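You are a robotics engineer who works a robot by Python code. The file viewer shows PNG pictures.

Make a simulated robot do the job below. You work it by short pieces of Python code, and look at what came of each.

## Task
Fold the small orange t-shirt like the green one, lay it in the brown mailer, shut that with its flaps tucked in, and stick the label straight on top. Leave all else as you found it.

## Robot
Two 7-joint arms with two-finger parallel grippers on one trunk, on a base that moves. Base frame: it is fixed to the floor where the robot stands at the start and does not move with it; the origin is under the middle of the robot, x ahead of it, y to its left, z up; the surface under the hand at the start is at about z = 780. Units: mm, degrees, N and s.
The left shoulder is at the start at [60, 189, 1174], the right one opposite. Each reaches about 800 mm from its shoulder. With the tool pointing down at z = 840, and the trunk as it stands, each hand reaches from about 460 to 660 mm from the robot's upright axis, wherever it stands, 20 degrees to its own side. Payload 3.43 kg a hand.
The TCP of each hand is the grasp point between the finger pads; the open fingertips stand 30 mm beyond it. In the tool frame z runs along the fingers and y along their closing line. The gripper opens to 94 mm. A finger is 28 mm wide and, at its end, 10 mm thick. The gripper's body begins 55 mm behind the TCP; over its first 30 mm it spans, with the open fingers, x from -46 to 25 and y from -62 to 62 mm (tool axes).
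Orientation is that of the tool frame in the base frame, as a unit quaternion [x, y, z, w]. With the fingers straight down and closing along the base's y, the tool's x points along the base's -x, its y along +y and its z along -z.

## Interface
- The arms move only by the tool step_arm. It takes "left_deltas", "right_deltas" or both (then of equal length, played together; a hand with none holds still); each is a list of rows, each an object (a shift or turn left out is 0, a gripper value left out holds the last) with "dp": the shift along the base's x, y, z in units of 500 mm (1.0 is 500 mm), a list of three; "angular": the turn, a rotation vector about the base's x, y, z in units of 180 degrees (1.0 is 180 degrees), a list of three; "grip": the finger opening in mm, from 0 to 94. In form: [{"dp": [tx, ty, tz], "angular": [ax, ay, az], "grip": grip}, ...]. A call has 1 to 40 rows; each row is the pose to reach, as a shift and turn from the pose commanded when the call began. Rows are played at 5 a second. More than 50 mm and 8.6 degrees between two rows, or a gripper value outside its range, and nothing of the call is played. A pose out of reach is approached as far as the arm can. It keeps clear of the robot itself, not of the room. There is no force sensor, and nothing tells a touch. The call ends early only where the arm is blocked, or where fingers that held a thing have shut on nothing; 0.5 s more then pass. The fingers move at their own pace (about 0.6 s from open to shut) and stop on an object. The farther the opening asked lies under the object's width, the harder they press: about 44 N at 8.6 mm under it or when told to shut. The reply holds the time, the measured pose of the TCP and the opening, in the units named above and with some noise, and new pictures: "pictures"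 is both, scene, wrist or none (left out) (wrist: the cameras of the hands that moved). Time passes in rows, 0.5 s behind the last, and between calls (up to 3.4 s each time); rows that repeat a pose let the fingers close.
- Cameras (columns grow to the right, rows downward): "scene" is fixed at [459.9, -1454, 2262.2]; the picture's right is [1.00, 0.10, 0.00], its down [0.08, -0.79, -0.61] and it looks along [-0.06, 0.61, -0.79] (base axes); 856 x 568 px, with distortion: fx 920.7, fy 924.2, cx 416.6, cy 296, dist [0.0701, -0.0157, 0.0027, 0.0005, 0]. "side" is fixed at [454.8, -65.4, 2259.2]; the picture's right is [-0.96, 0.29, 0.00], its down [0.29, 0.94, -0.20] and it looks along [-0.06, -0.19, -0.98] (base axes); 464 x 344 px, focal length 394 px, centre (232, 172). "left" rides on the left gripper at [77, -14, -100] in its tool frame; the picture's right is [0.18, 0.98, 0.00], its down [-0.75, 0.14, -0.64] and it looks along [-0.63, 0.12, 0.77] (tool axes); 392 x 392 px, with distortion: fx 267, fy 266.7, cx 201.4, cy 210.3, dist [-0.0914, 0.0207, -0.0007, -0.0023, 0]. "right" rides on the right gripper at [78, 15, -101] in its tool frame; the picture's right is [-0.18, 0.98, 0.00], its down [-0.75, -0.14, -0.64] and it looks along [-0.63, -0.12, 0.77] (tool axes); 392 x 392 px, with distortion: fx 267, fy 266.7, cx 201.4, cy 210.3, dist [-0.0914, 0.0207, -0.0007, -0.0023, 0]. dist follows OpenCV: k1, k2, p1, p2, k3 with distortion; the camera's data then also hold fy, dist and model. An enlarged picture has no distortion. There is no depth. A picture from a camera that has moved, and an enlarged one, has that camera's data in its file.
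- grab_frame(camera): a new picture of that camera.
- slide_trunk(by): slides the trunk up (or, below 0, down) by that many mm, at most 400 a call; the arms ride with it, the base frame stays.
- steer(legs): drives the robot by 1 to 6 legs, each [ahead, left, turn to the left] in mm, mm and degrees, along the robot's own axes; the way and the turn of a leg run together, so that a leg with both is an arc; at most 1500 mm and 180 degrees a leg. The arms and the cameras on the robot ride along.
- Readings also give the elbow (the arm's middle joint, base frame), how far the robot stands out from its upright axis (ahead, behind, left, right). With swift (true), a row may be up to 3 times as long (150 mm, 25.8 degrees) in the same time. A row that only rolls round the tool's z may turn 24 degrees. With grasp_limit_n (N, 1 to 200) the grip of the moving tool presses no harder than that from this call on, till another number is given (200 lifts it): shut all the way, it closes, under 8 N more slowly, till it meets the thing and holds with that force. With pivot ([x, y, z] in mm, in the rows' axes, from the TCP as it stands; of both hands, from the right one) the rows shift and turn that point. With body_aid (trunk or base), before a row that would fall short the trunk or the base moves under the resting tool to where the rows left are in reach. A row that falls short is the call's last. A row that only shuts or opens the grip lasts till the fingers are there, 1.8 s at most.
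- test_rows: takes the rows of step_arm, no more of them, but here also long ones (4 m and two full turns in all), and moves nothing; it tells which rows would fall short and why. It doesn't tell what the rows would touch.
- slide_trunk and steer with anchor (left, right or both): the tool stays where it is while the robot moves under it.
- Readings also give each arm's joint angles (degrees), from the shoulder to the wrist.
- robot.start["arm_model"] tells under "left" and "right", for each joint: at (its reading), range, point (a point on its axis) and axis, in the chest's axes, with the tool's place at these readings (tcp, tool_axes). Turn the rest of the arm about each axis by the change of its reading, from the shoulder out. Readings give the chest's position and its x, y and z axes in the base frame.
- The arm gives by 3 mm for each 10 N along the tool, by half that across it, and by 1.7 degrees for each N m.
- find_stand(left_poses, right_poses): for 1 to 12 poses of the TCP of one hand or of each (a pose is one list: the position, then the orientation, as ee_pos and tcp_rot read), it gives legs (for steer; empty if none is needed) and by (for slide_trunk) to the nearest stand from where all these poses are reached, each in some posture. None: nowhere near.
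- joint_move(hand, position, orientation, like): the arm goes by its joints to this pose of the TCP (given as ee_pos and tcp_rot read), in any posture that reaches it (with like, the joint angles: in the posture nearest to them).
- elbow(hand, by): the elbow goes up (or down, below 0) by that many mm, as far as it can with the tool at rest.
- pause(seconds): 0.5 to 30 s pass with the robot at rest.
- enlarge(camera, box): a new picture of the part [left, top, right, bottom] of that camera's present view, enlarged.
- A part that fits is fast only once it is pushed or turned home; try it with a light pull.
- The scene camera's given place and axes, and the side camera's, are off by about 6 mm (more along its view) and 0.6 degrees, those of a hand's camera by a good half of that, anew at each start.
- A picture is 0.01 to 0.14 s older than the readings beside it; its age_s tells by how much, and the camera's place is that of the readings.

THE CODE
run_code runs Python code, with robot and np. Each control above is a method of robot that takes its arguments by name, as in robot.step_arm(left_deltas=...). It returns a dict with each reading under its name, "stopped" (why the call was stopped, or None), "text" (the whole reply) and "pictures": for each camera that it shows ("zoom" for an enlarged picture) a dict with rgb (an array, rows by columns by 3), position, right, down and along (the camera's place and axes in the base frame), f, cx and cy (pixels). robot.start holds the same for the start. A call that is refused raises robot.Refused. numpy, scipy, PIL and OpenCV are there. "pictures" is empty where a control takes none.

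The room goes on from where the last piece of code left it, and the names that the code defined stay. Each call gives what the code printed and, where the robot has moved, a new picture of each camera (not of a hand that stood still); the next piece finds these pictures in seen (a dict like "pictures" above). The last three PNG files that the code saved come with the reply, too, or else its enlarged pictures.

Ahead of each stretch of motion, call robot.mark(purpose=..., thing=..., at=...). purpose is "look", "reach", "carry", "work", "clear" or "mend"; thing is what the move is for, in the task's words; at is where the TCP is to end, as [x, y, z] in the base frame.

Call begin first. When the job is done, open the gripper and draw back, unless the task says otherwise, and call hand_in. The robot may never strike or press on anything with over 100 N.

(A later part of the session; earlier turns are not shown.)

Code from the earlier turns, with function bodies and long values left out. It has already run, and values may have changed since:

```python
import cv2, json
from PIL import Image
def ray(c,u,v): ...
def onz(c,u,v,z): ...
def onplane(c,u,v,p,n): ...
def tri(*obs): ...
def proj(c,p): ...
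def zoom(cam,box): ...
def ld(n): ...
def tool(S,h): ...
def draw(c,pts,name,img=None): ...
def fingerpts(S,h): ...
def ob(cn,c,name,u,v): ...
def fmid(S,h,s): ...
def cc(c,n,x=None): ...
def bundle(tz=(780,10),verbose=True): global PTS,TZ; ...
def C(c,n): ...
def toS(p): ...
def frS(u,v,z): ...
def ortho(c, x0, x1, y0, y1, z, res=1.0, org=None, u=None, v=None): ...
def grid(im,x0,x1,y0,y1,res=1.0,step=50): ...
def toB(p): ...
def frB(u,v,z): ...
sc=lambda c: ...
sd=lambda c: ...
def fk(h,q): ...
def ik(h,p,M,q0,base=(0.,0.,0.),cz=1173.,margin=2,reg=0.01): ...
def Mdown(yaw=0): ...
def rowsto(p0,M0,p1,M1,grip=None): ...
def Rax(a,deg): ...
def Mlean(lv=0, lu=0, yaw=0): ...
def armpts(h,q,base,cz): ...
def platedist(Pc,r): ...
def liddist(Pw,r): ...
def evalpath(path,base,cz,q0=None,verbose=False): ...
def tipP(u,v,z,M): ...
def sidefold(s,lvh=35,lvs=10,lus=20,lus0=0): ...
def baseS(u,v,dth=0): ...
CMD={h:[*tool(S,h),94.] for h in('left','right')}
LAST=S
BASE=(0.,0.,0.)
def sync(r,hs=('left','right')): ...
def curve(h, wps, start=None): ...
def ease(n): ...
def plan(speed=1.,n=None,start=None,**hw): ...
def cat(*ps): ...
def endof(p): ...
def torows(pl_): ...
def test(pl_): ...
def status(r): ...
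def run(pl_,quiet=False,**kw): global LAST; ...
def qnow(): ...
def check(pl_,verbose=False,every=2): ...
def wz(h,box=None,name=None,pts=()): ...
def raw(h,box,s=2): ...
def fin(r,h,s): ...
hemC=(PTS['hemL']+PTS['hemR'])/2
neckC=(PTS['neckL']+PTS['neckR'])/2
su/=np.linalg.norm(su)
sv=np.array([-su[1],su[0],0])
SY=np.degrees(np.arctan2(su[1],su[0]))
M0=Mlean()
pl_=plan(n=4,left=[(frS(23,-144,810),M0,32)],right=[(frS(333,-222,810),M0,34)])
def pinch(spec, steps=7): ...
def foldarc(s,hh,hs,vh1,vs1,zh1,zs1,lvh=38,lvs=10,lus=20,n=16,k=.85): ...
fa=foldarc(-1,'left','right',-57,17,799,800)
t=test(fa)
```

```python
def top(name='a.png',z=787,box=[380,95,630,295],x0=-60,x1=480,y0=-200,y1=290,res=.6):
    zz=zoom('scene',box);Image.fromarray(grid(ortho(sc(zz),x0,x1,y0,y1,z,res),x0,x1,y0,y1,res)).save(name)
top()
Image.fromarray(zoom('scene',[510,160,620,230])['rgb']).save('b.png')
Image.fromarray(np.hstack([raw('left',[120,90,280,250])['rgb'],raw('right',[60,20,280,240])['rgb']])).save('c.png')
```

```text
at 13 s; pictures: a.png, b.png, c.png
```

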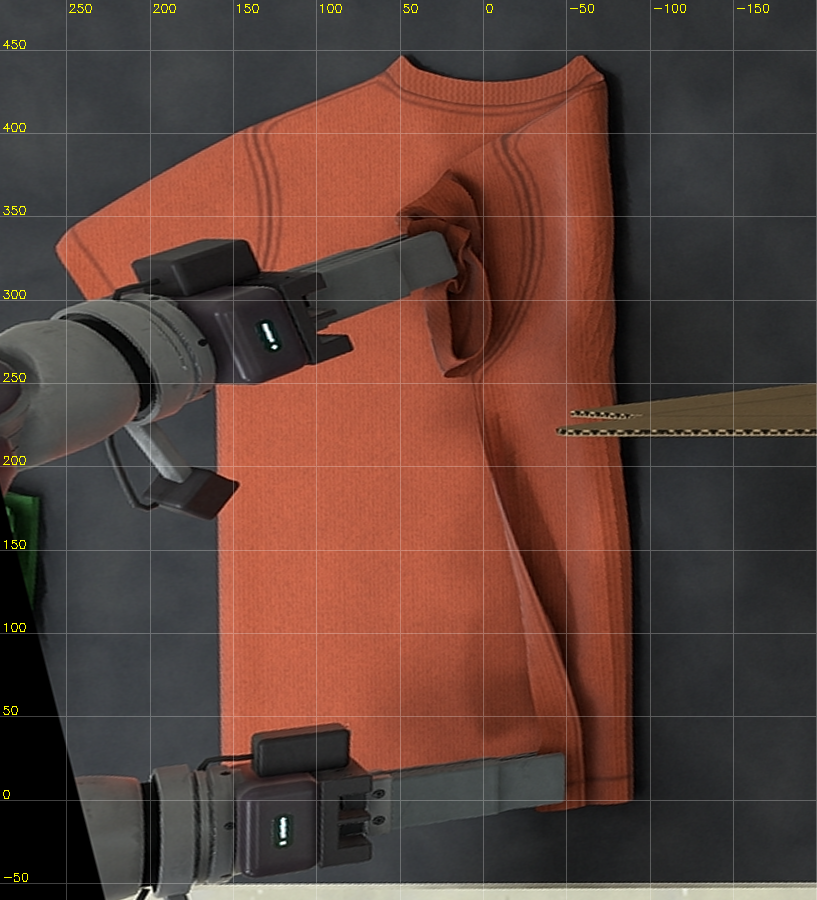

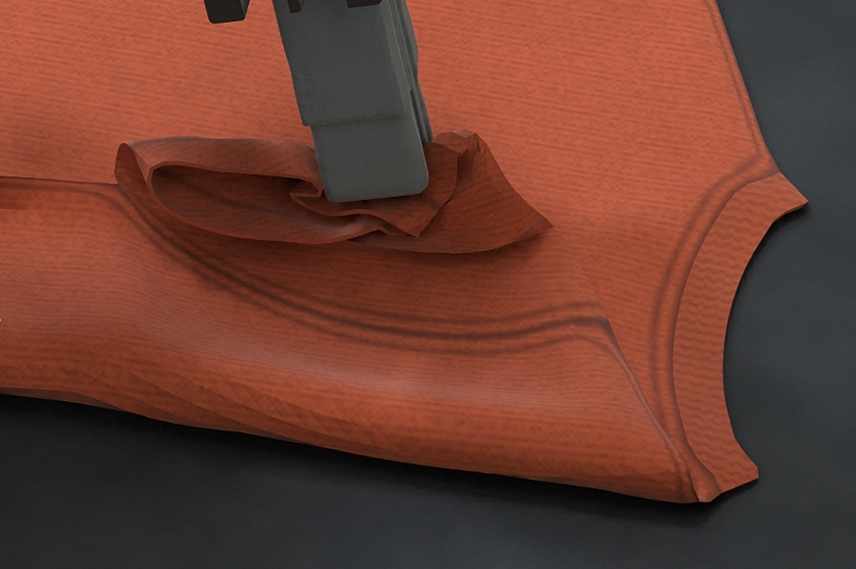

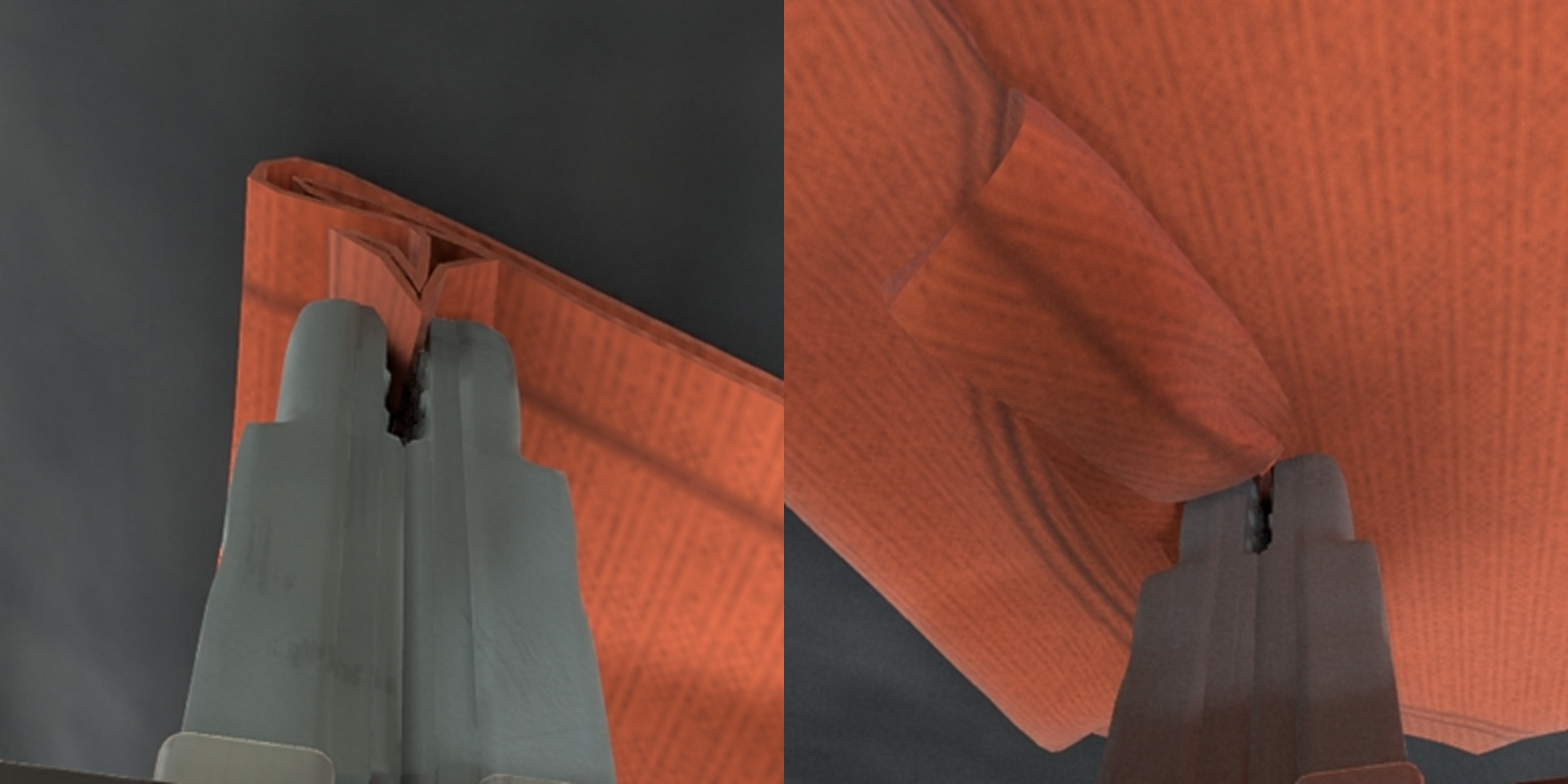

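```python
Ms=CMD['right'][1]
pl_=plan(speed=.5,right=[(tipP(335,-22,838,Ms),Ms),(tipP(337,-52,858,Ms),Ms),(tipP(338,-25,832,Ms),Ms),(tipP(338,-4,801,Ms),Ms)])
print(len(pl_['right']),check(pl_))
robot.mark(purpose='mend',thing='orange t-shirt (right fold line at the shoulder)',at=pl_['right'][-1][0].tolist())
r=run(pl_)
top(z=785)
Image.fromarray(zoom('scene',[510,160,620,230])['rgb']).save('b.png')
```

```text
10 {'e': 0, 'plate': 78, 'arms': 67, 'lid': 225}
left pos [317.7 -11.1 823.3] meas-cmd [-1.3  0.9  0.7] rot 0.2 w 3.3 q [-15.4, 20.0, 85.7, 62.7, 81.2, 38.1, -71.2]
right pos [625.5 -21.2 830.3] meas-cmd [-0.7  0.5  1.5] rot 0.3 w 2.6 q [-23.0, 79.1, 8.9, 42.8, -29.6, 40.8, 51.6]
t 15.0 chest [2.2, 0.3, 1170.7] base [0.7, 1.8, -0.0] stopped None
at 15 s; pictures: scene, right, side, a.png, b.png
```

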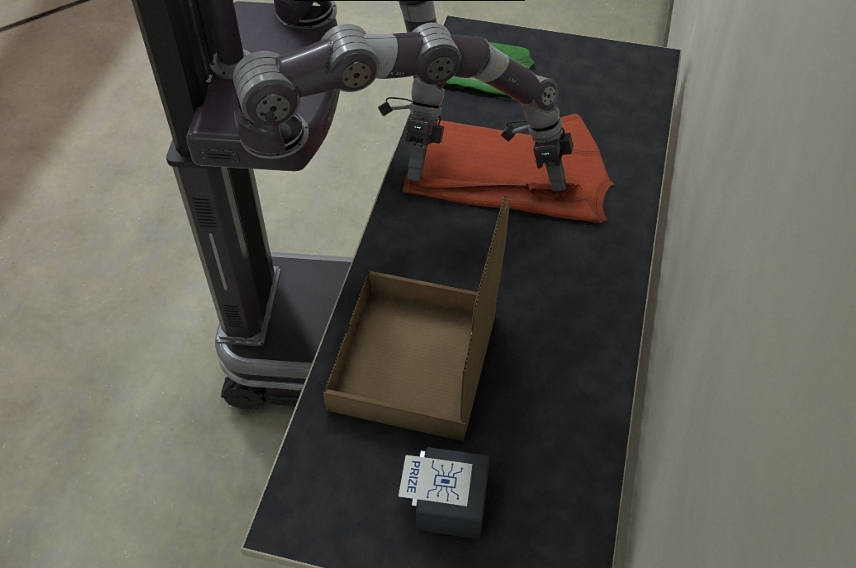

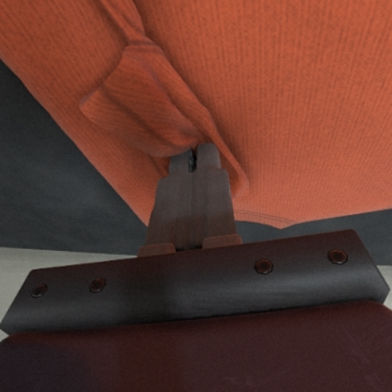

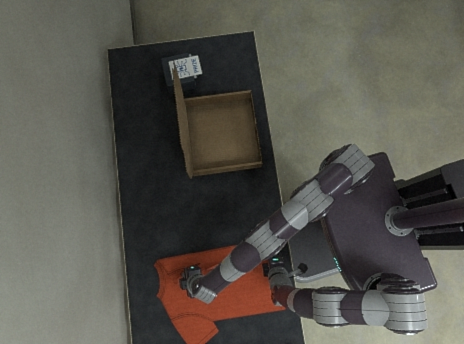

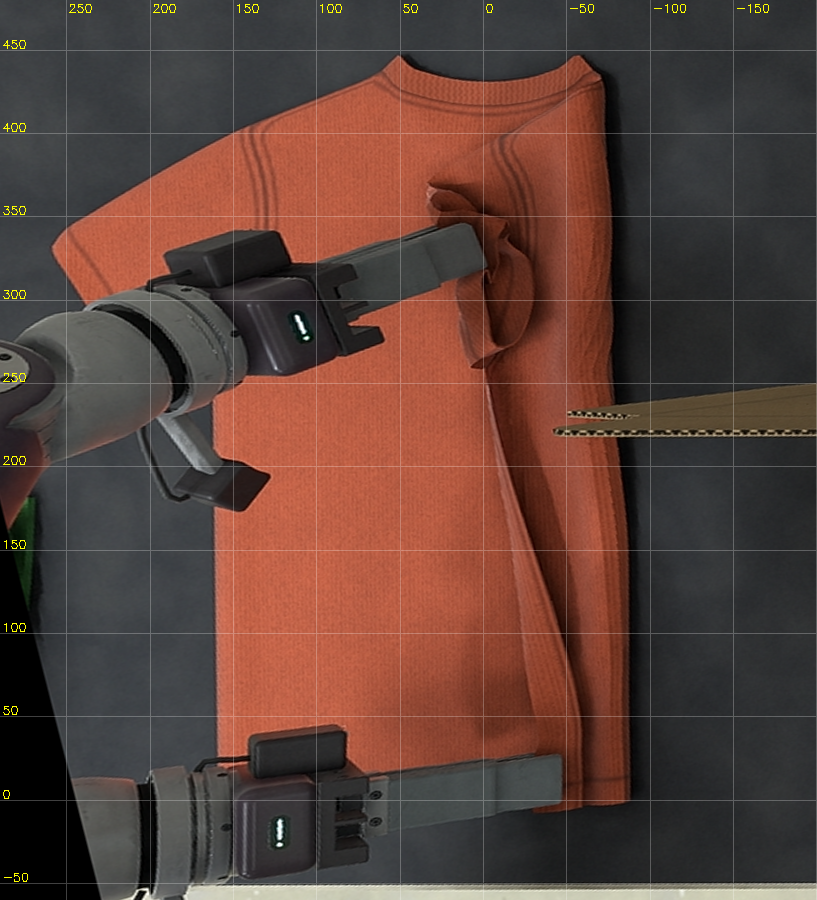

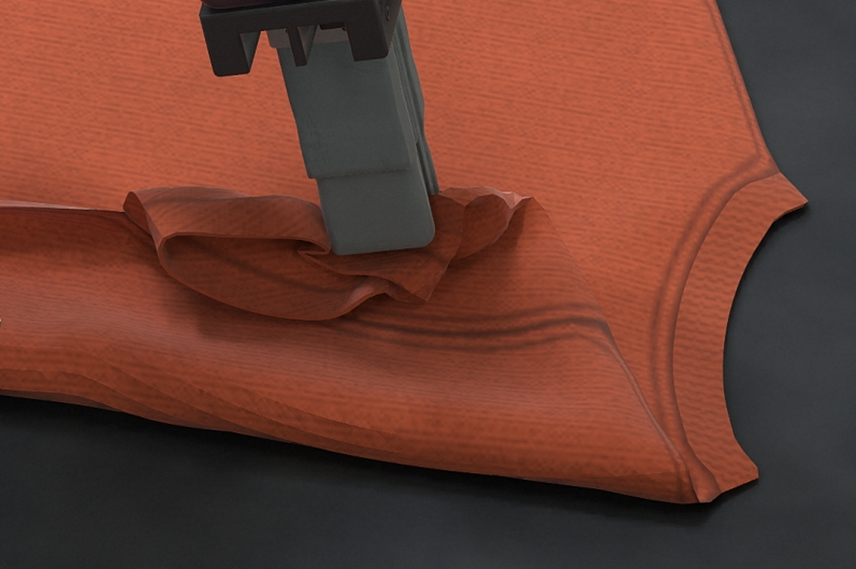

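```python
Ms=CMD['right'][1];Mh=CMD['left'][1];Ms2=Mlean(5,12);Mh2=Mlean(22,0)
pl_=plan(speed=.55,right=[(tipP(337,-45,866,Ms),Ms),(tipP(335,-95,888,Ms2),Ms2),(tipP(334,-135,876,Ms2),Ms2)],
   left=[(tipP(23,-75,814,Mh),Mh),(tipP(23,-106,818,Mh2),Mh2)])
print(len(pl_['right']),check(pl_))
robot.mark(purpose='mend',thing='orange t-shirt (right fold line at the shoulder)',at=pl_['right'][-1][0].tolist())
r=run(pl_)
Image.fromarray(zoom('scene',[380,110,630,270])['rgb']).save('b.png')
```

```text
10 {'e': 0, 'plate': 46, 'arms': 75, 'lid': 136}
left pos [309.  -66.9 846.6] meas-cmd [-1.1  0.6  0.8] rot 0.2 w 3.3 q [-34.7, 18.5, 70.8, 75.2, 75.0, 20.5, -46.9]
right pos [ 603.9 -151.9  906.6] meas-cmd [-1.   1.4  1.4] rot 0.1 w 2.6 q [-7.0, 56.1, 15.0, 64.8, -14.5, 34.6, 27.0]
t 18.1 chest [2.3, -0.4, 1170.6] base [0.7, 1.8, -0.0] stopped None
at 18 s; pictures: scene, right, left, side, b.png
```

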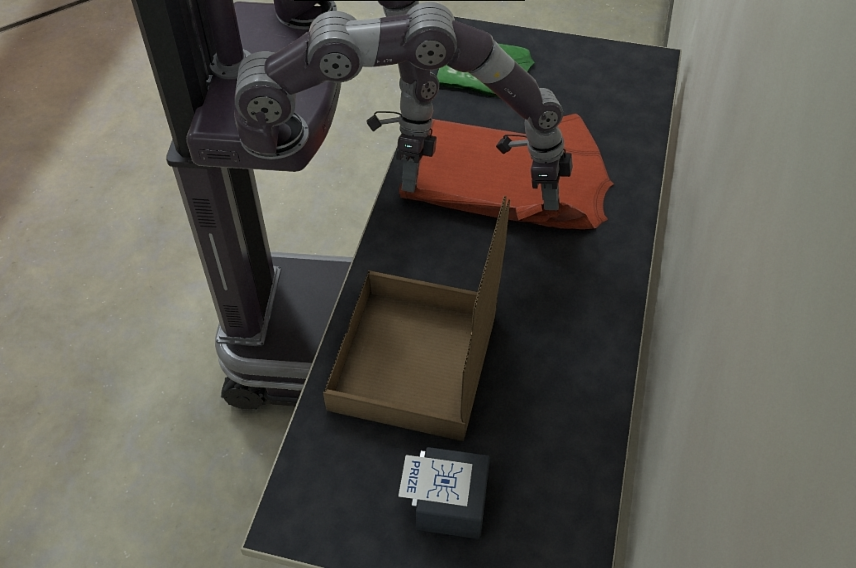

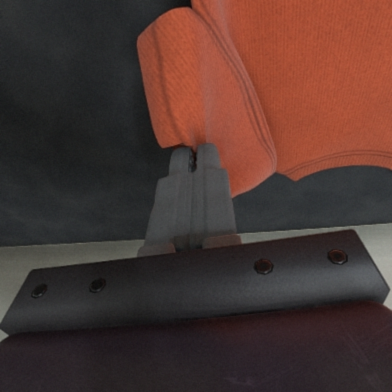

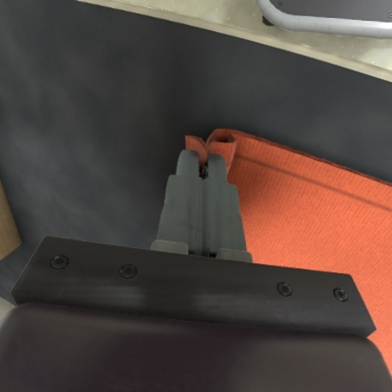

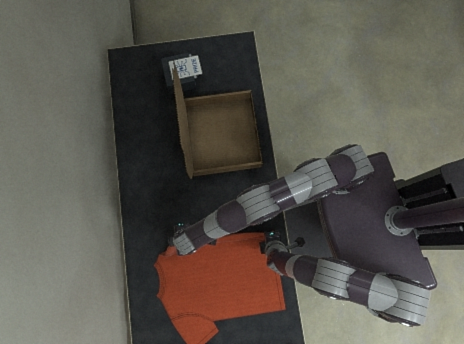

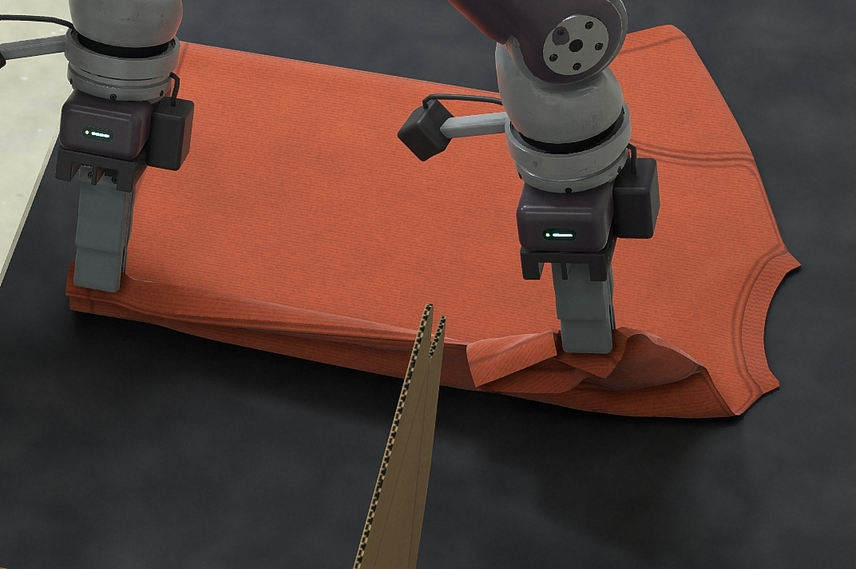

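```python
Ms3=Mlean(20,20);Msm=Mlean(14,17);Mh3=Mlean(40,0)
pl_=plan(speed=.45,right=[(tipP(337,-98,864,Msm),Msm),(tipP(339,-52,838,Ms3),Ms3),(tipP(340,-6,802,Ms3),Ms3)],
   left=[(tipP(23,-84,812,Mlean(32)),Mlean(32)),(tipP(23,-60,799,Mh3),Mh3)])
print(len(pl_['right']),check(pl_));t=test(pl_);print(t)
if t.startswith('every'):
    robot.mark(purpose='work',thing='orange t-shirt (fold right side in)',at=pl_['right'][-1][0].tolist())
    r=run(pl_)
    top(z=785)
    Image.fromarray(zoom('scene',[510,160,620,230])['rgb']).save('b.png')
```

```text
11 {'e': 5, 'plate': 47, 'arms': 60, 'lid': 139}
right hand would fall short: row 11 (row 11: joint 6 at its end (1 is at the shoulder); short by 3.0 mm and 0.0 degrees; the last pose is in reach with the trunk moved by -50.0 mm; with body_aid the robot looks for a place from which the rows are in reach)
at 18 s; pictures: scene, side
```

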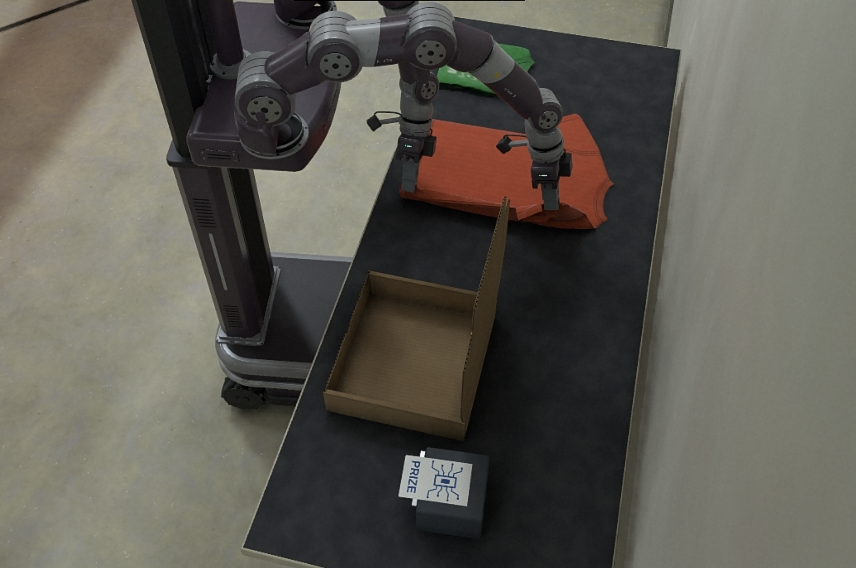

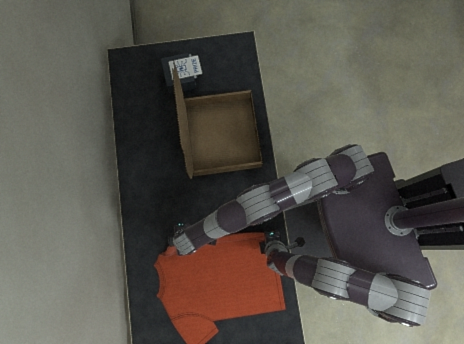

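```python
Ms3=Mlean(11,20);Msm=Mlean(9,17)
pl_=plan(speed=.45,right=[(tipP(337,-98,864,Msm),Msm),(tipP(339,-52,838,Ms3),Ms3),(tipP(340,-6,802,Ms3),Ms3)],
   left=[(tipP(23,-84,812,Mlean(32)),Mlean(32)),(tipP(23,-60,799,Mh3),Mh3)])
print(len(pl_['right']),check(pl_));t=test(pl_);print(t)
if t.startswith('every'):
    robot.mark(purpose='work',thing='orange t-shirt (fold right side in)',at=pl_['right'][-1][0].tolist())
    r=run(pl_)
    top(z=785)
    Image.fromarray(zoom('scene',[510,160,620,230])['rgb']).save('b.png')
```

```text
10 {'e': 0, 'plate': 47, 'arms': 76, 'lid': 140}
every row is in reach
left pos [318.2 -13.  822.9] meas-cmd [-0.5  1.2  0.9] rot 0.0 w 3.3 q [-14.7, 22.4, 84.9, 62.0, 82.8, 40.1, -73.4]
right pos [627.2 -22.6 830.9] meas-cmd [-0.7  0.9  1.2] rot 0.1 w 2.6 q [-23.0, 83.4, 0.8, 47.2, -30.6, 40.9, 52.2]
t 21.3 chest [2.6, 0.4, 1173.5] base [0.7, 1.8, -0.0] stopped None
at 21 s; pictures: scene, right, left, side, a.png, b.png
```

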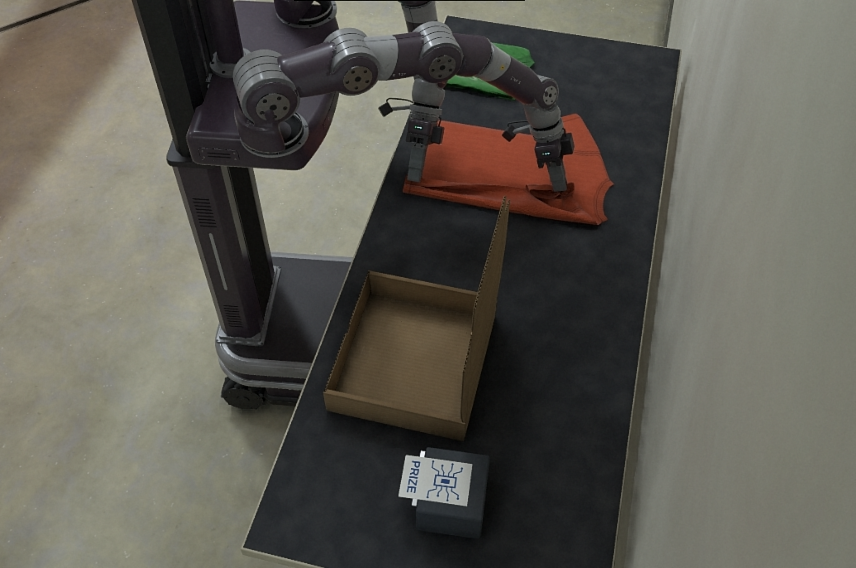

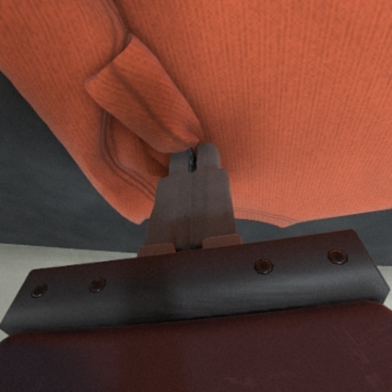

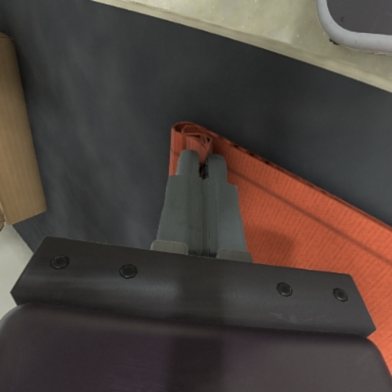

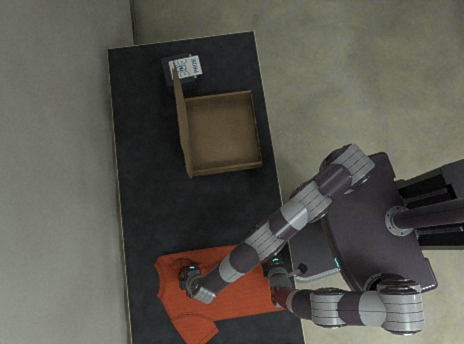

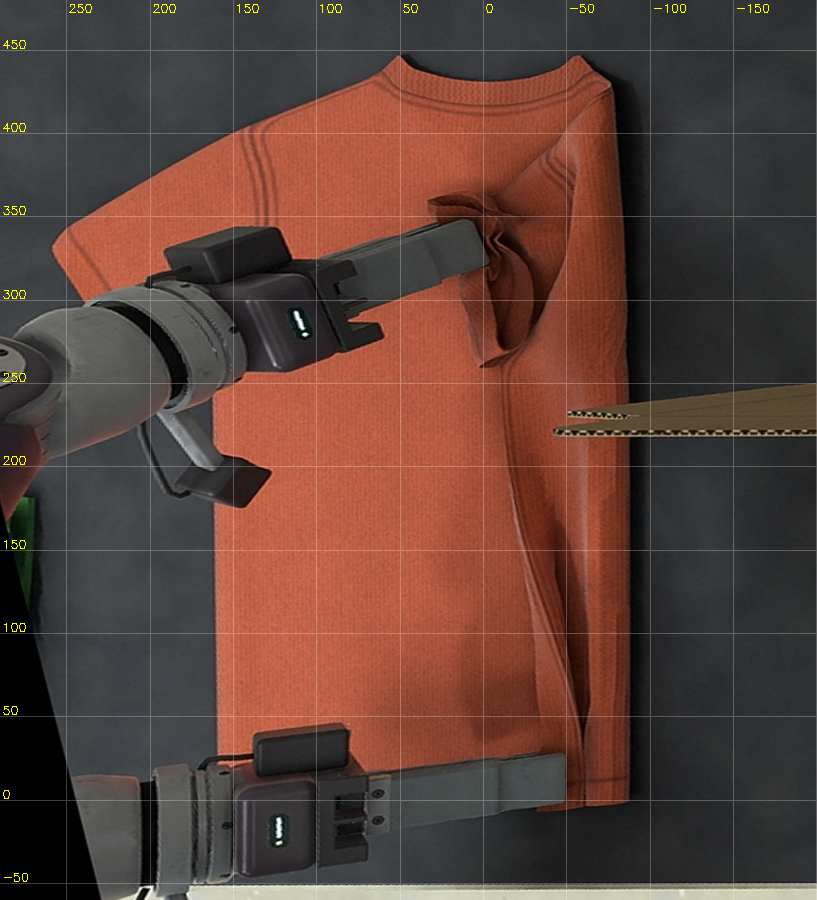

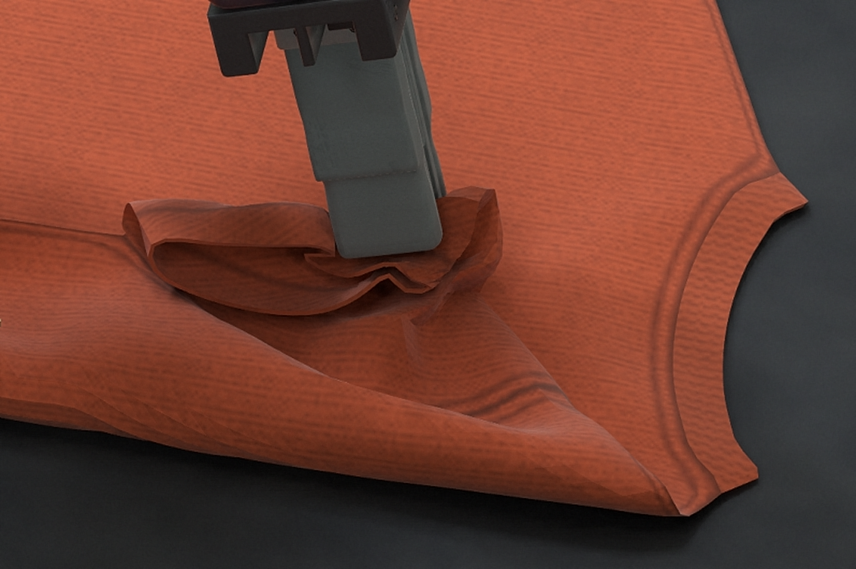

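```python
def seq(h,items):
    return [(tipP(u,v,z,M),M,g) for u,v,z,M,g in items]
Rr=[(340,0,801,Mlean(10,20),0),(340,8,800,Mlean(9,21),0),(340,12,799,Mlean(8,21),9),(340,20,798,Mlean(7,22),9),(340,32,797,Mlean(5,23),12),(340,46,796,Mlean(3,24),12),(340,60,796,Mlean(1,24),12),(339,74,797,Mlean(-1,25),12),(337,86,804,Mlean(-3,25),12),(332,92,822,Mlean(-4,25),15),(322,94,848,Mlean(-4,25),20),(312,94,868,Mlean(-4,25),24)]
Ll=[(23,-59,799,Mlean(40),0),(23,-58,799,Mlean(40),0),(23,-56,799,Mlean(39),9),(23,-50,798,Mlean(37),9),(23,-42,798,Mlean(34),12),(23,-32,797,Mlean(31),12),(23,-20,797,Mlean(28),12),(23,-8,797,Mlean(25),12),(23,3,803,Mlean(22),12),(23,12,820,Mlean(19),15),(25,20,845,Mlean(16),20),(27,26,865,Mlean(13),24)]
pl_={'right':seq('right',Rr),'left':seq('left',Ll)}
print(check(pl_));t=test(pl_);print(t)
if t.startswith('every'):
    robot.mark(purpose='clear',thing='orange t-shirt (let go of the right side, stroking it flat)',at=pl_['right'][-1][0].tolist())
    r=run(pl_)
    top(z=785)
    Image.fromarray(zoom('scene',[390,130,620,250])['rgb']).save('b.png')
```

```text
{'e': 0, 'plate': 70, 'arms': 31, 'lid': 273}
every row is in reach
left pos [334.   58.8 894.8] meas-cmd [-0.3  1.1  0.6] rot 0.3 w 23.8 q [-16.9, 13.1, 56.4, 97.7, 51.1, 16.8, -41.8]
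right pos [611.9  74.2 895.8] meas-cmd [-0.7  1.3  0.7] rot 0.1 w 23.4 q [-29.7, 68.2, 6.5, 58.1, -28.0, 27.6, 62.4]
t 24.3 chest [2.8, 0.7, 1173.5] base [0.7, 1.8, -0.0] stopped None
at 24 s; pictures: scene, right, left, side, a.png, b.png
```

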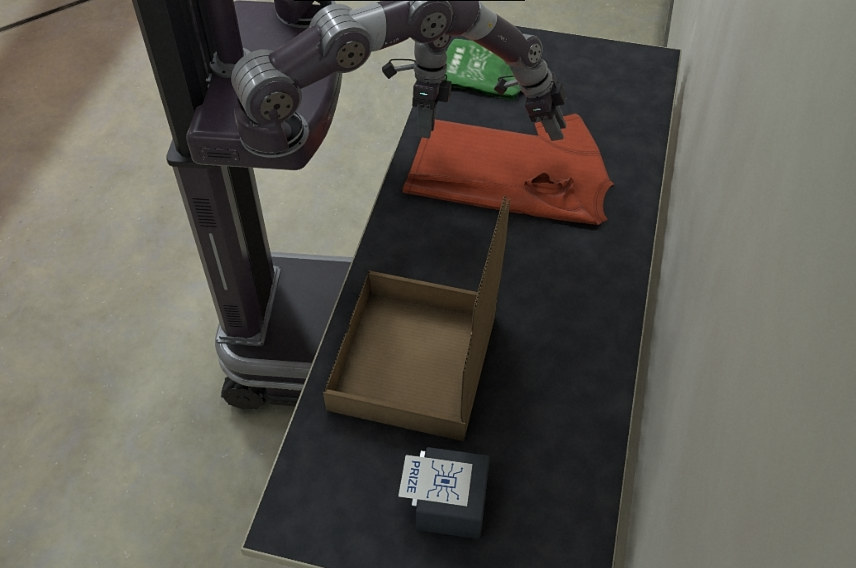

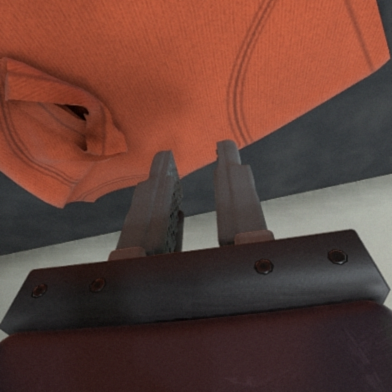

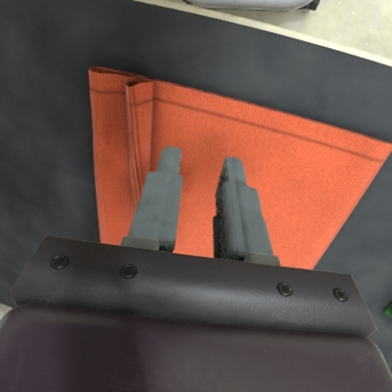

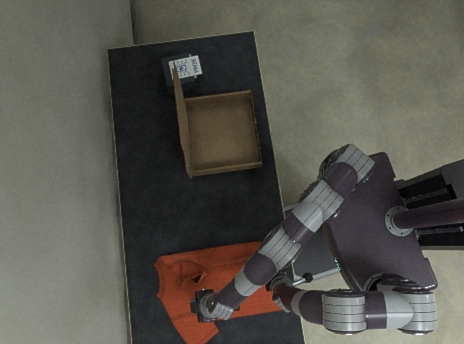

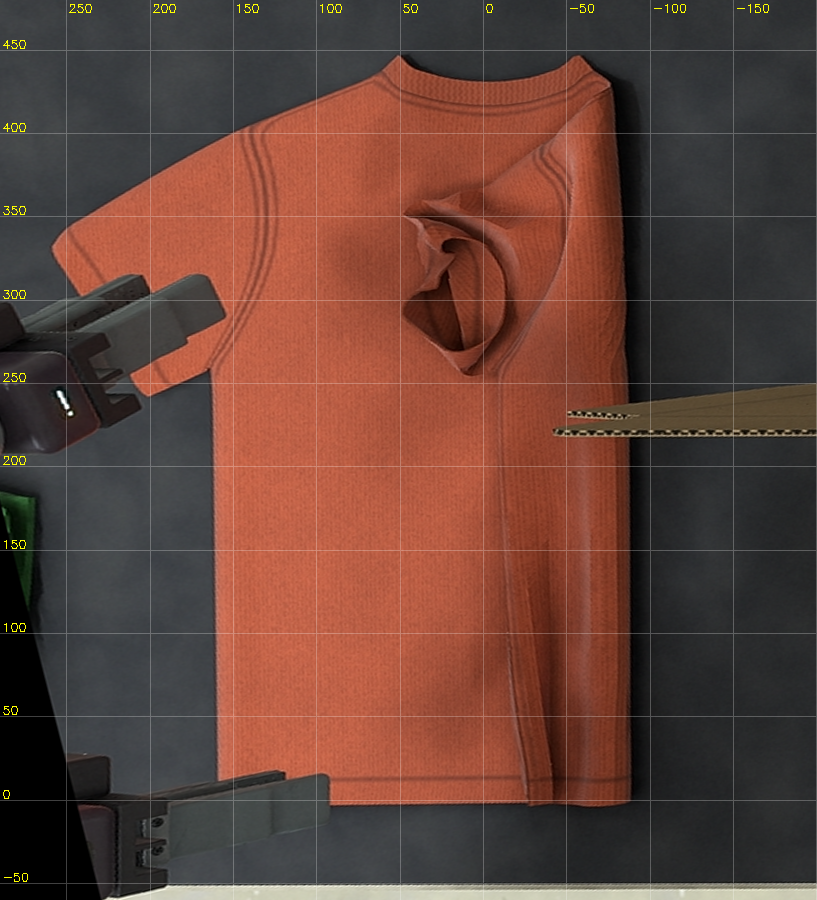

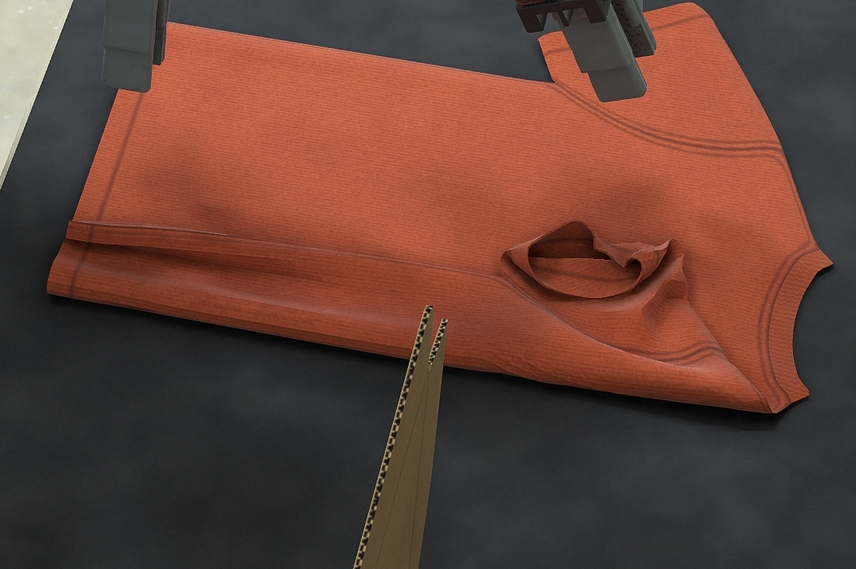

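```python
Image.fromarray(zoom('scene',[515,160,605,220])['rgb']).save('a.png')
Image.fromarray(np.hstack([raw('left',[70,40,230,200])['rgb'],raw('right',[0,40,170,210])['rgb']])).save('b.png')
Image.fromarray(cv2.resize(zoom('side',[150,240,230,300])['rgb'],None,fx=2,fy=2,interpolation=cv2.INTER_CUBIC)).save('c.png')
```

```text
at 24 s; pictures: a.png, b.png, c.png
```

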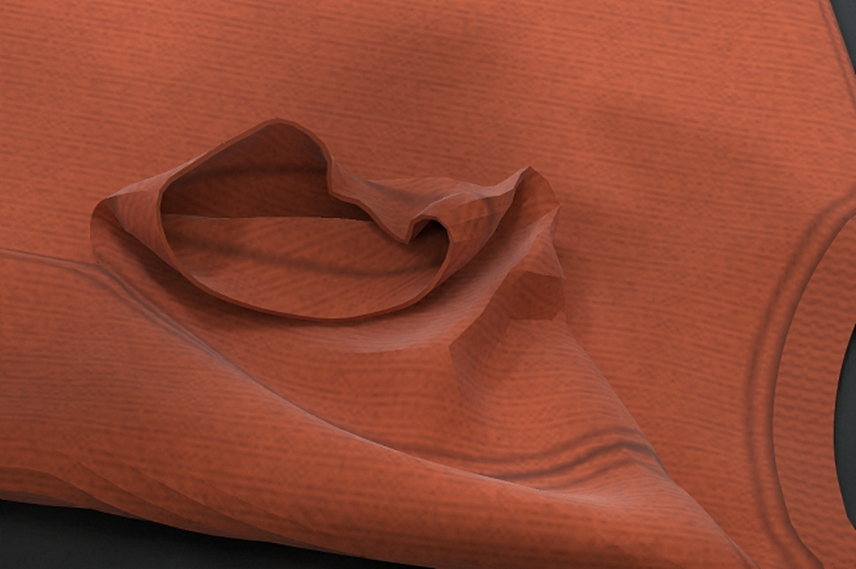

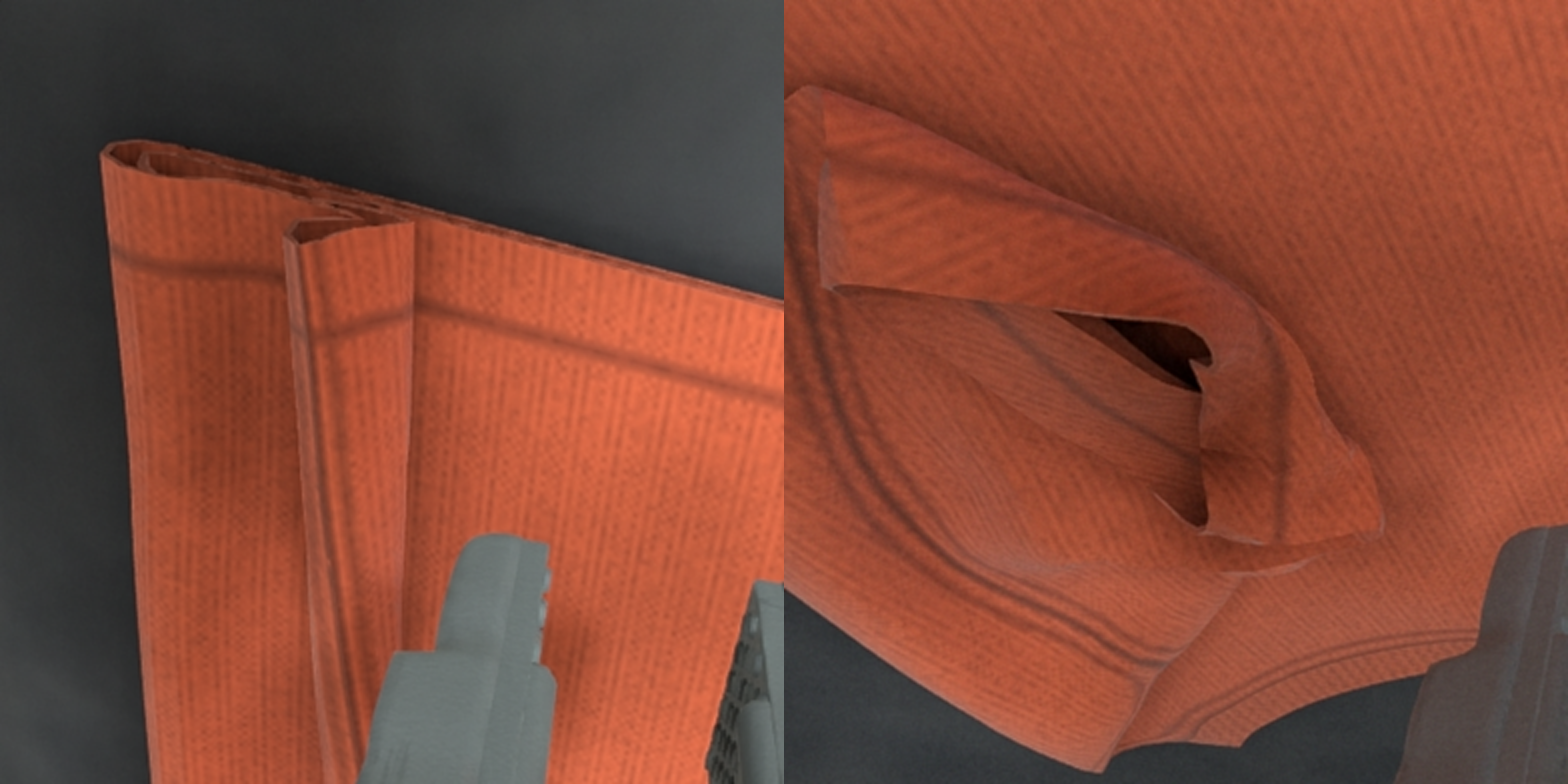

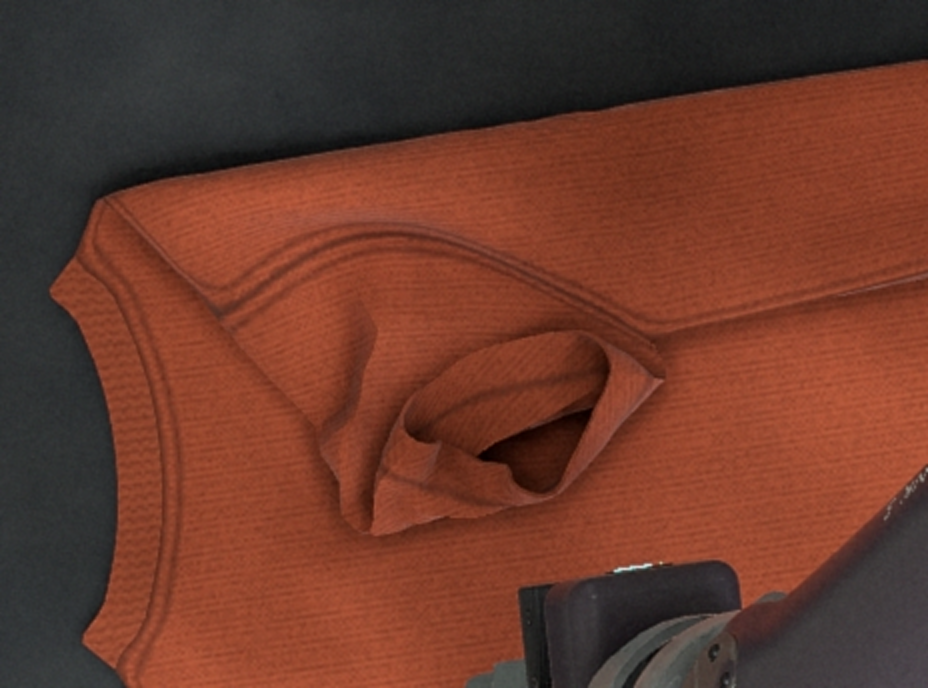

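```python
Ma=Mlean(0,15);Mb=Mlean(-3,21);Mv=Mlean(5,0)
p1=plan(speed=.8,right=[(tipP(330,10,862,Ma),Ma,4),(tipP(335,-36,830,Ma),Ma,4),(tipP(334,-38,795,Ma),Ma,4)],left=[(tipP(32,-35,850,Mv),Mv,4),(tipP(34,-62,822,Mv),Mv,4),(tipP(34,-62,793,Mv),Mv,4)])
p2=plan(speed=.4,start=endof(p1),right=[(tipP(326,-10,793.5,Ma),Ma),(tipP(314,40,793.5,Mb),Mb),(tipP(304,80,794,Mb),Mb),(tipP(298,92,815,Mb),Mb),(tipP(285,95,865,Mb),Mb,20)],
   left=[(tipP(34,-45,790.5,Mv),Mv),(tipP(34,-20,790,Mv),Mv),(tipP(34,2,790,Mv),Mv),(tipP(34,14,810,Mv),Mv),(tipP(36,30,865,Mv),Mv,20)])
pl_=cat(p1,p2);print(len(pl_['left']),check(pl_));t=test(pl_);print(t)
if t.startswith('every'):
    robot.mark(purpose='mend',thing='orange t-shirt (stroke the cuff and hem edge flat)',at=pl_['right'][-1][0].tolist())
    r=run(pl_)
    top(z=785)
    Image.fromarray(zoom('scene',[390,130,620,250])['rgb']).save('b.png')
```

```text
20 {'e': 0, 'plate': 56, 'arms': -7, 'lid': 210}
every row is in reach
left pos [342.2  56.8 895.9] meas-cmd [-1.   0.6  1. ] rot 0.1 w 20.5 q [-22.1, 25.5, 36.4, 108.2, 28.6, 10.1, -15.4]
right pos [587.4  79.8 894.4] meas-cmd [-0.7  1.5  1.4] rot 0.3 w 18.8 q [-31.0, 65.4, 9.1, 59.2, -23.2, 30.2, 59.2]
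t 29.0 chest [2.4, 0.6, 1173.5] base [0.7, 1.8, -0.0] stopped None
at 29 s; pictures: scene, right, left, side, a.png, b.png
```

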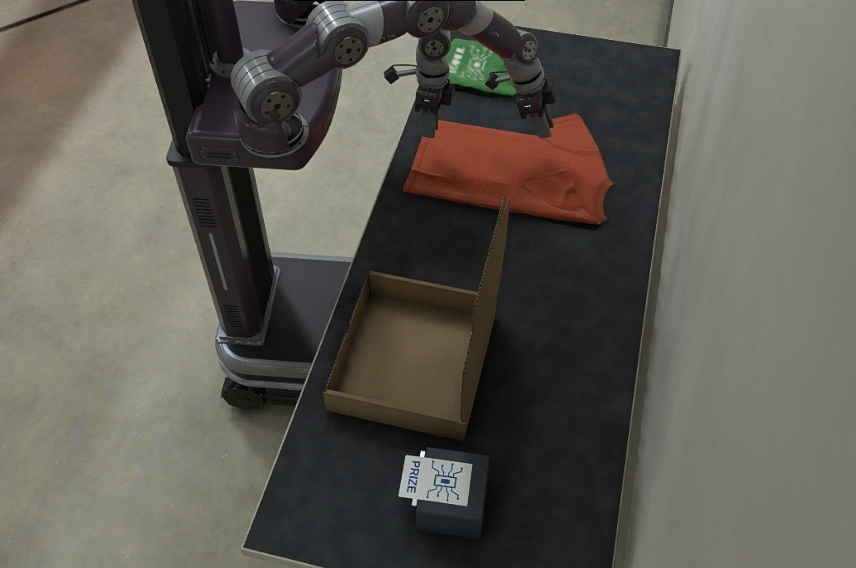

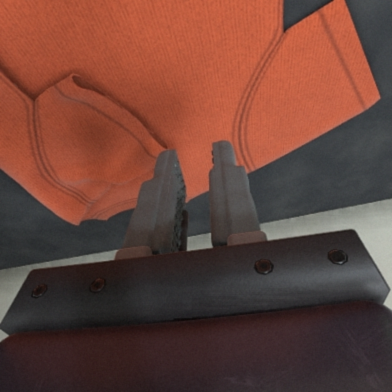

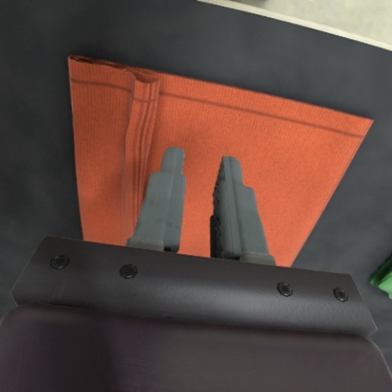

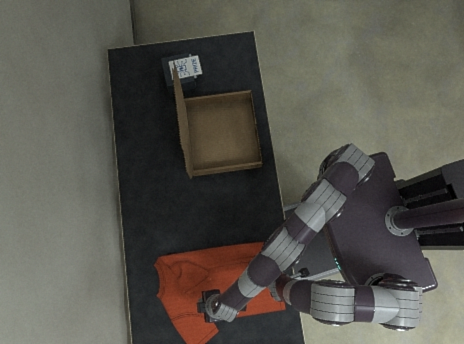

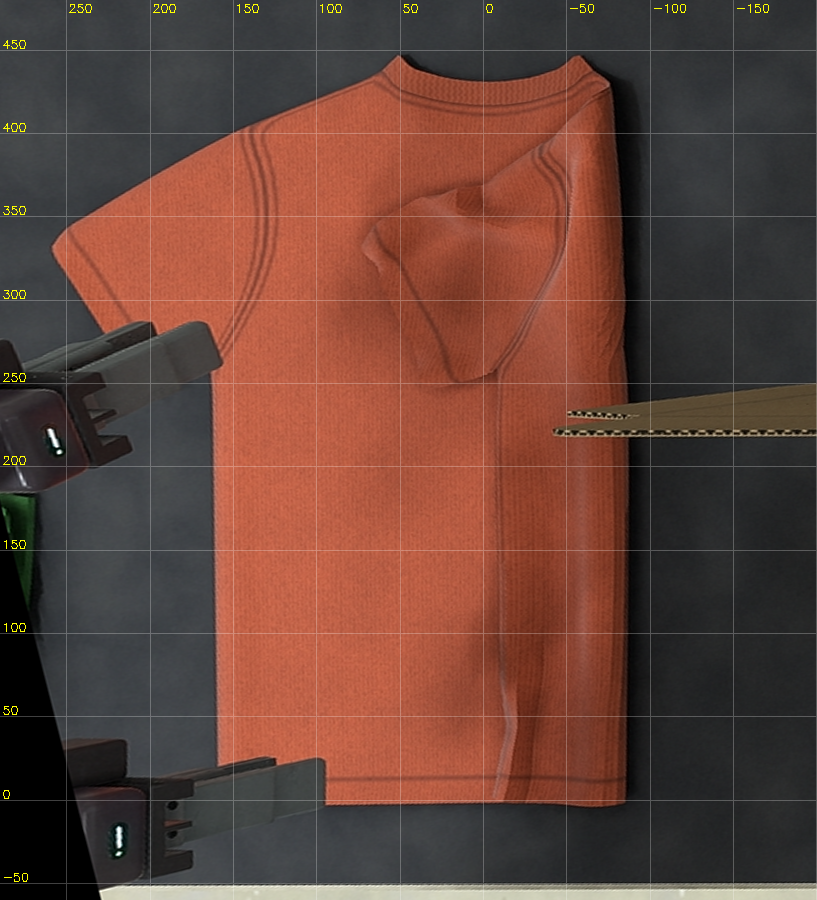

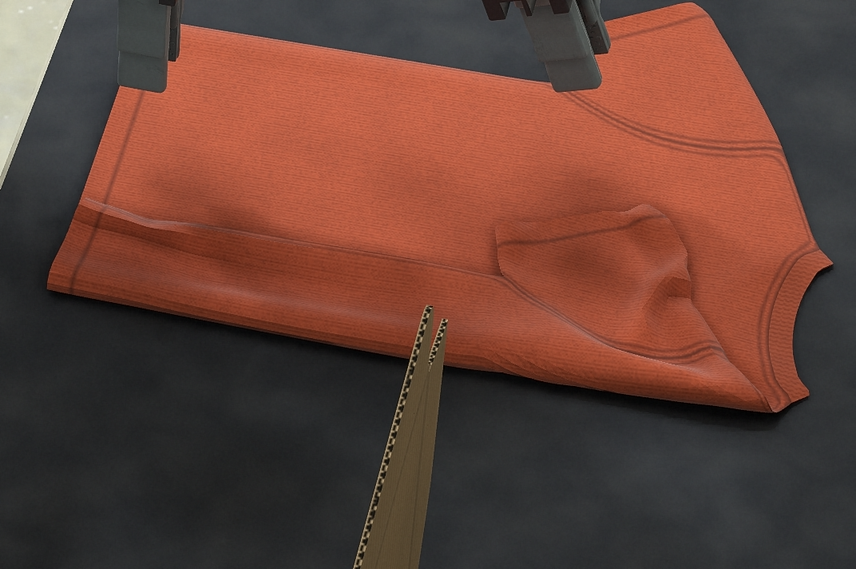

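```python
def legto(target,cur=None):
    cur=LAST['robot x, y, heading'] if cur is None else cur
    d=Rax([0,0,1],-cur[2])@np.array([target[0]-cur[0],target[1]-cur[1],0]);th=target[2]-cur[2];a=np.radians(th)
    if abs(a)>1e-3:
        A=np.array([[np.sin(a),-(1-np.cos(a))],[1-np.cos(a),np.sin(a)]])/a;d=np.linalg.solve(A,d[:2])
    return [float(d[0]),float(d[1]),float(th)]
def ride(st,b0,b1):
    Rz=Rax([0,0,1],b1[2]-b0[2]);return [Rz@(st[0]-[b0[0],b0[1],0])+[b1[0],b1[1],0],Rz@st[1],st[2]]
BL=baseS(-291,74,-9.2);print(BL,legto(BL))
st={h:ride(CMD[h],BASE,BL) for h in CMD}
for h in st: print(h,toS(st[h][0]))
def apL(start=None):
    return plan(start=start,left=[(frS(110,150,915),None,28),(frS(230,215,900),M0,32),(frS(332,218,836),M0,32)],
        right=[(frS(230,-45,900),None,22),(frS(110,-45,900),M0,26),(frS(35,40,885),M0,28),(frS(22,142,836),M0,28)])
pl_=apL(st)
def checkat(pl_,base,cz=None,verbose=False,every=2,q0=None):
    n=len(next(iter(pl_.values())));idx=sorted(set(list(range(0,n,every))+[n-1]))
    return evalpath([{h:pl_[h][i][:2] for h in pl_} for i in idx],base,cz or LAST['chest position'][2],q0 or qnow(),verbose)
print(len(pl_['left']),checkat(pl_,BL,verbose=True))
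```

```text
(np.float64(26.990487435477377), np.float64(149.15127569613458), np.float64(-18.374223388067268)) [2.4376937330747817, 150.30183178391135, -18.374223388067268]
left [ 56.8  74.6 894.9]
right [302.1  57.3 893. ]
left [-21.  26.  35. 108.  27.  10. -15.] 0.0 78 401
right [-30.  65.  10.  60. -23.  29.  58.] 0.0 225 311
  arms 1
left [-15.  25.  34. 109.  23.  12. -17.] 0.0 96 421
right [-24.  54.  17.  73. -29.  19.  60.] 0.0 235 255
  arms 46
left [ -6.  26.  32. 106.  17.  17. -20.] 0.0 134 443
right [-21.  43.  26.  84. -36.  12.  63.] 0.0 219 227
  arms 84
left [ -0.  32.  28. 100.   8.  21.  -9.] 0.0 177 455
right [-20.  40.  23.  94. -10.  14.  28.] 0.0 177 236
  arms 103
left [ 3. 39. 24. 90.  2. 26.  0.] 0.0 229 467
right [-21.  37.  24.  99.   0.  20.  11.] 0.0 140 259
  arms 145
left [ 5. 49. 19. 79. -0. 33.  5.] 0.0 279 473
right [-33.  33.  28. 106.   1.  12.  23.] 0.0 67 342
  arms 121
left [ 6. 62. 14. 65. -0. 40.  4.] 0.0 301 477
right [-45.  40.  27. 100.   0.  13.  35.] 0.0 41 411
  arms 62
left [ 6. 73.  8. 53. -0. 46.  4.] 0.0 303 477
right [-51.  47.  25.  92.   0.  15.  42.] 0.0 38 455
  arms 20
left [ 5. 75.  8. 51. -0. 47.  4.] 0.0 303 477
right [-52.  48.  25.  91.   0.  16.  42.] 0.0 39 461
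  arms 15
16 {'e': 0, 'plate': 38, 'arms': 1, 'lid': 227}
at 29 s; pictures: none, as the robot has not moved
```

```python
robot.mark(purpose='reach',thing='orange t-shirt (left sleeve and hem corner)',at=frS(332,218,811).tolist())
def drive(target,**kw):
    global LAST,BASE
    r=robot.steer(legs=[legto(target)],**kw);LAST=r;BASE=tuple(r['robot x, y, heading'])
    sync(r);status(r);return r
r=drive(BL)
print(r['text'])
pl_=apL();print(check(pl_));t=test(pl_);print(t)
```

```text
left pos [369.   92.1 895.8] meas-cmd [0. 0. 0.] rot 0.0 w 20.5 q [-22.0, 25.4, 36.5, 108.1, 28.7, 10.1, -15.5]
right pos [608.3  35.2 894. ] meas-cmd [0. 0. 0.] rot 0.0 w 18.8 q [-31.0, 65.5, 9.1, 59.2, -23.2, 30.2, 59.2]
t 30.9 chest [28.9, 147.0, 1173.5] base [27.0, 146.8, -18.9] stopped None
time: 30.9
left_ee_pos: [369.0, 92.1, 895.8]
left_tcp_rot: [0.241, 0.97, -0.042, -0.011]
left_gripper_width: 20.5
left_joint angles: [-22.0, 25.4, 36.5, 108.1, 28.7, 10.1, -15.5]
left_elbow: [314.1, 160.0, 1361.9]
right_ee_pos: [608.3, 35.2, 894.0]
right_tcp_rot: [0.241, 0.953, -0.021, 0.183]
right_gripper_width: 18.8
right_joint angles: [-31.0, 65.5, 9.1, 59.2, -23.2, 30.2, 59.2]
right_elbow: [322.0, 13.9, 1248.9]
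trunk travel left (down, up): [-746.0, 244.0]
robot x, y, heading: [27.0, 146.8, -18.9]
stands out: [610.0, 260.0, 280.0, 280.0]
chest position: [28.9, 147.0, 1173.5]
chest axes: [[0.9476, -0.3195, -0.002], [0.3195, 0.9476, -0.0013], [0.0023, 0.0005, 1.0]]
{'e': 0, 'plate': 37, 'arms': 1, 'lid': 227}
every row is in reach
at 31 s; pictures: scene, right, left, side
```

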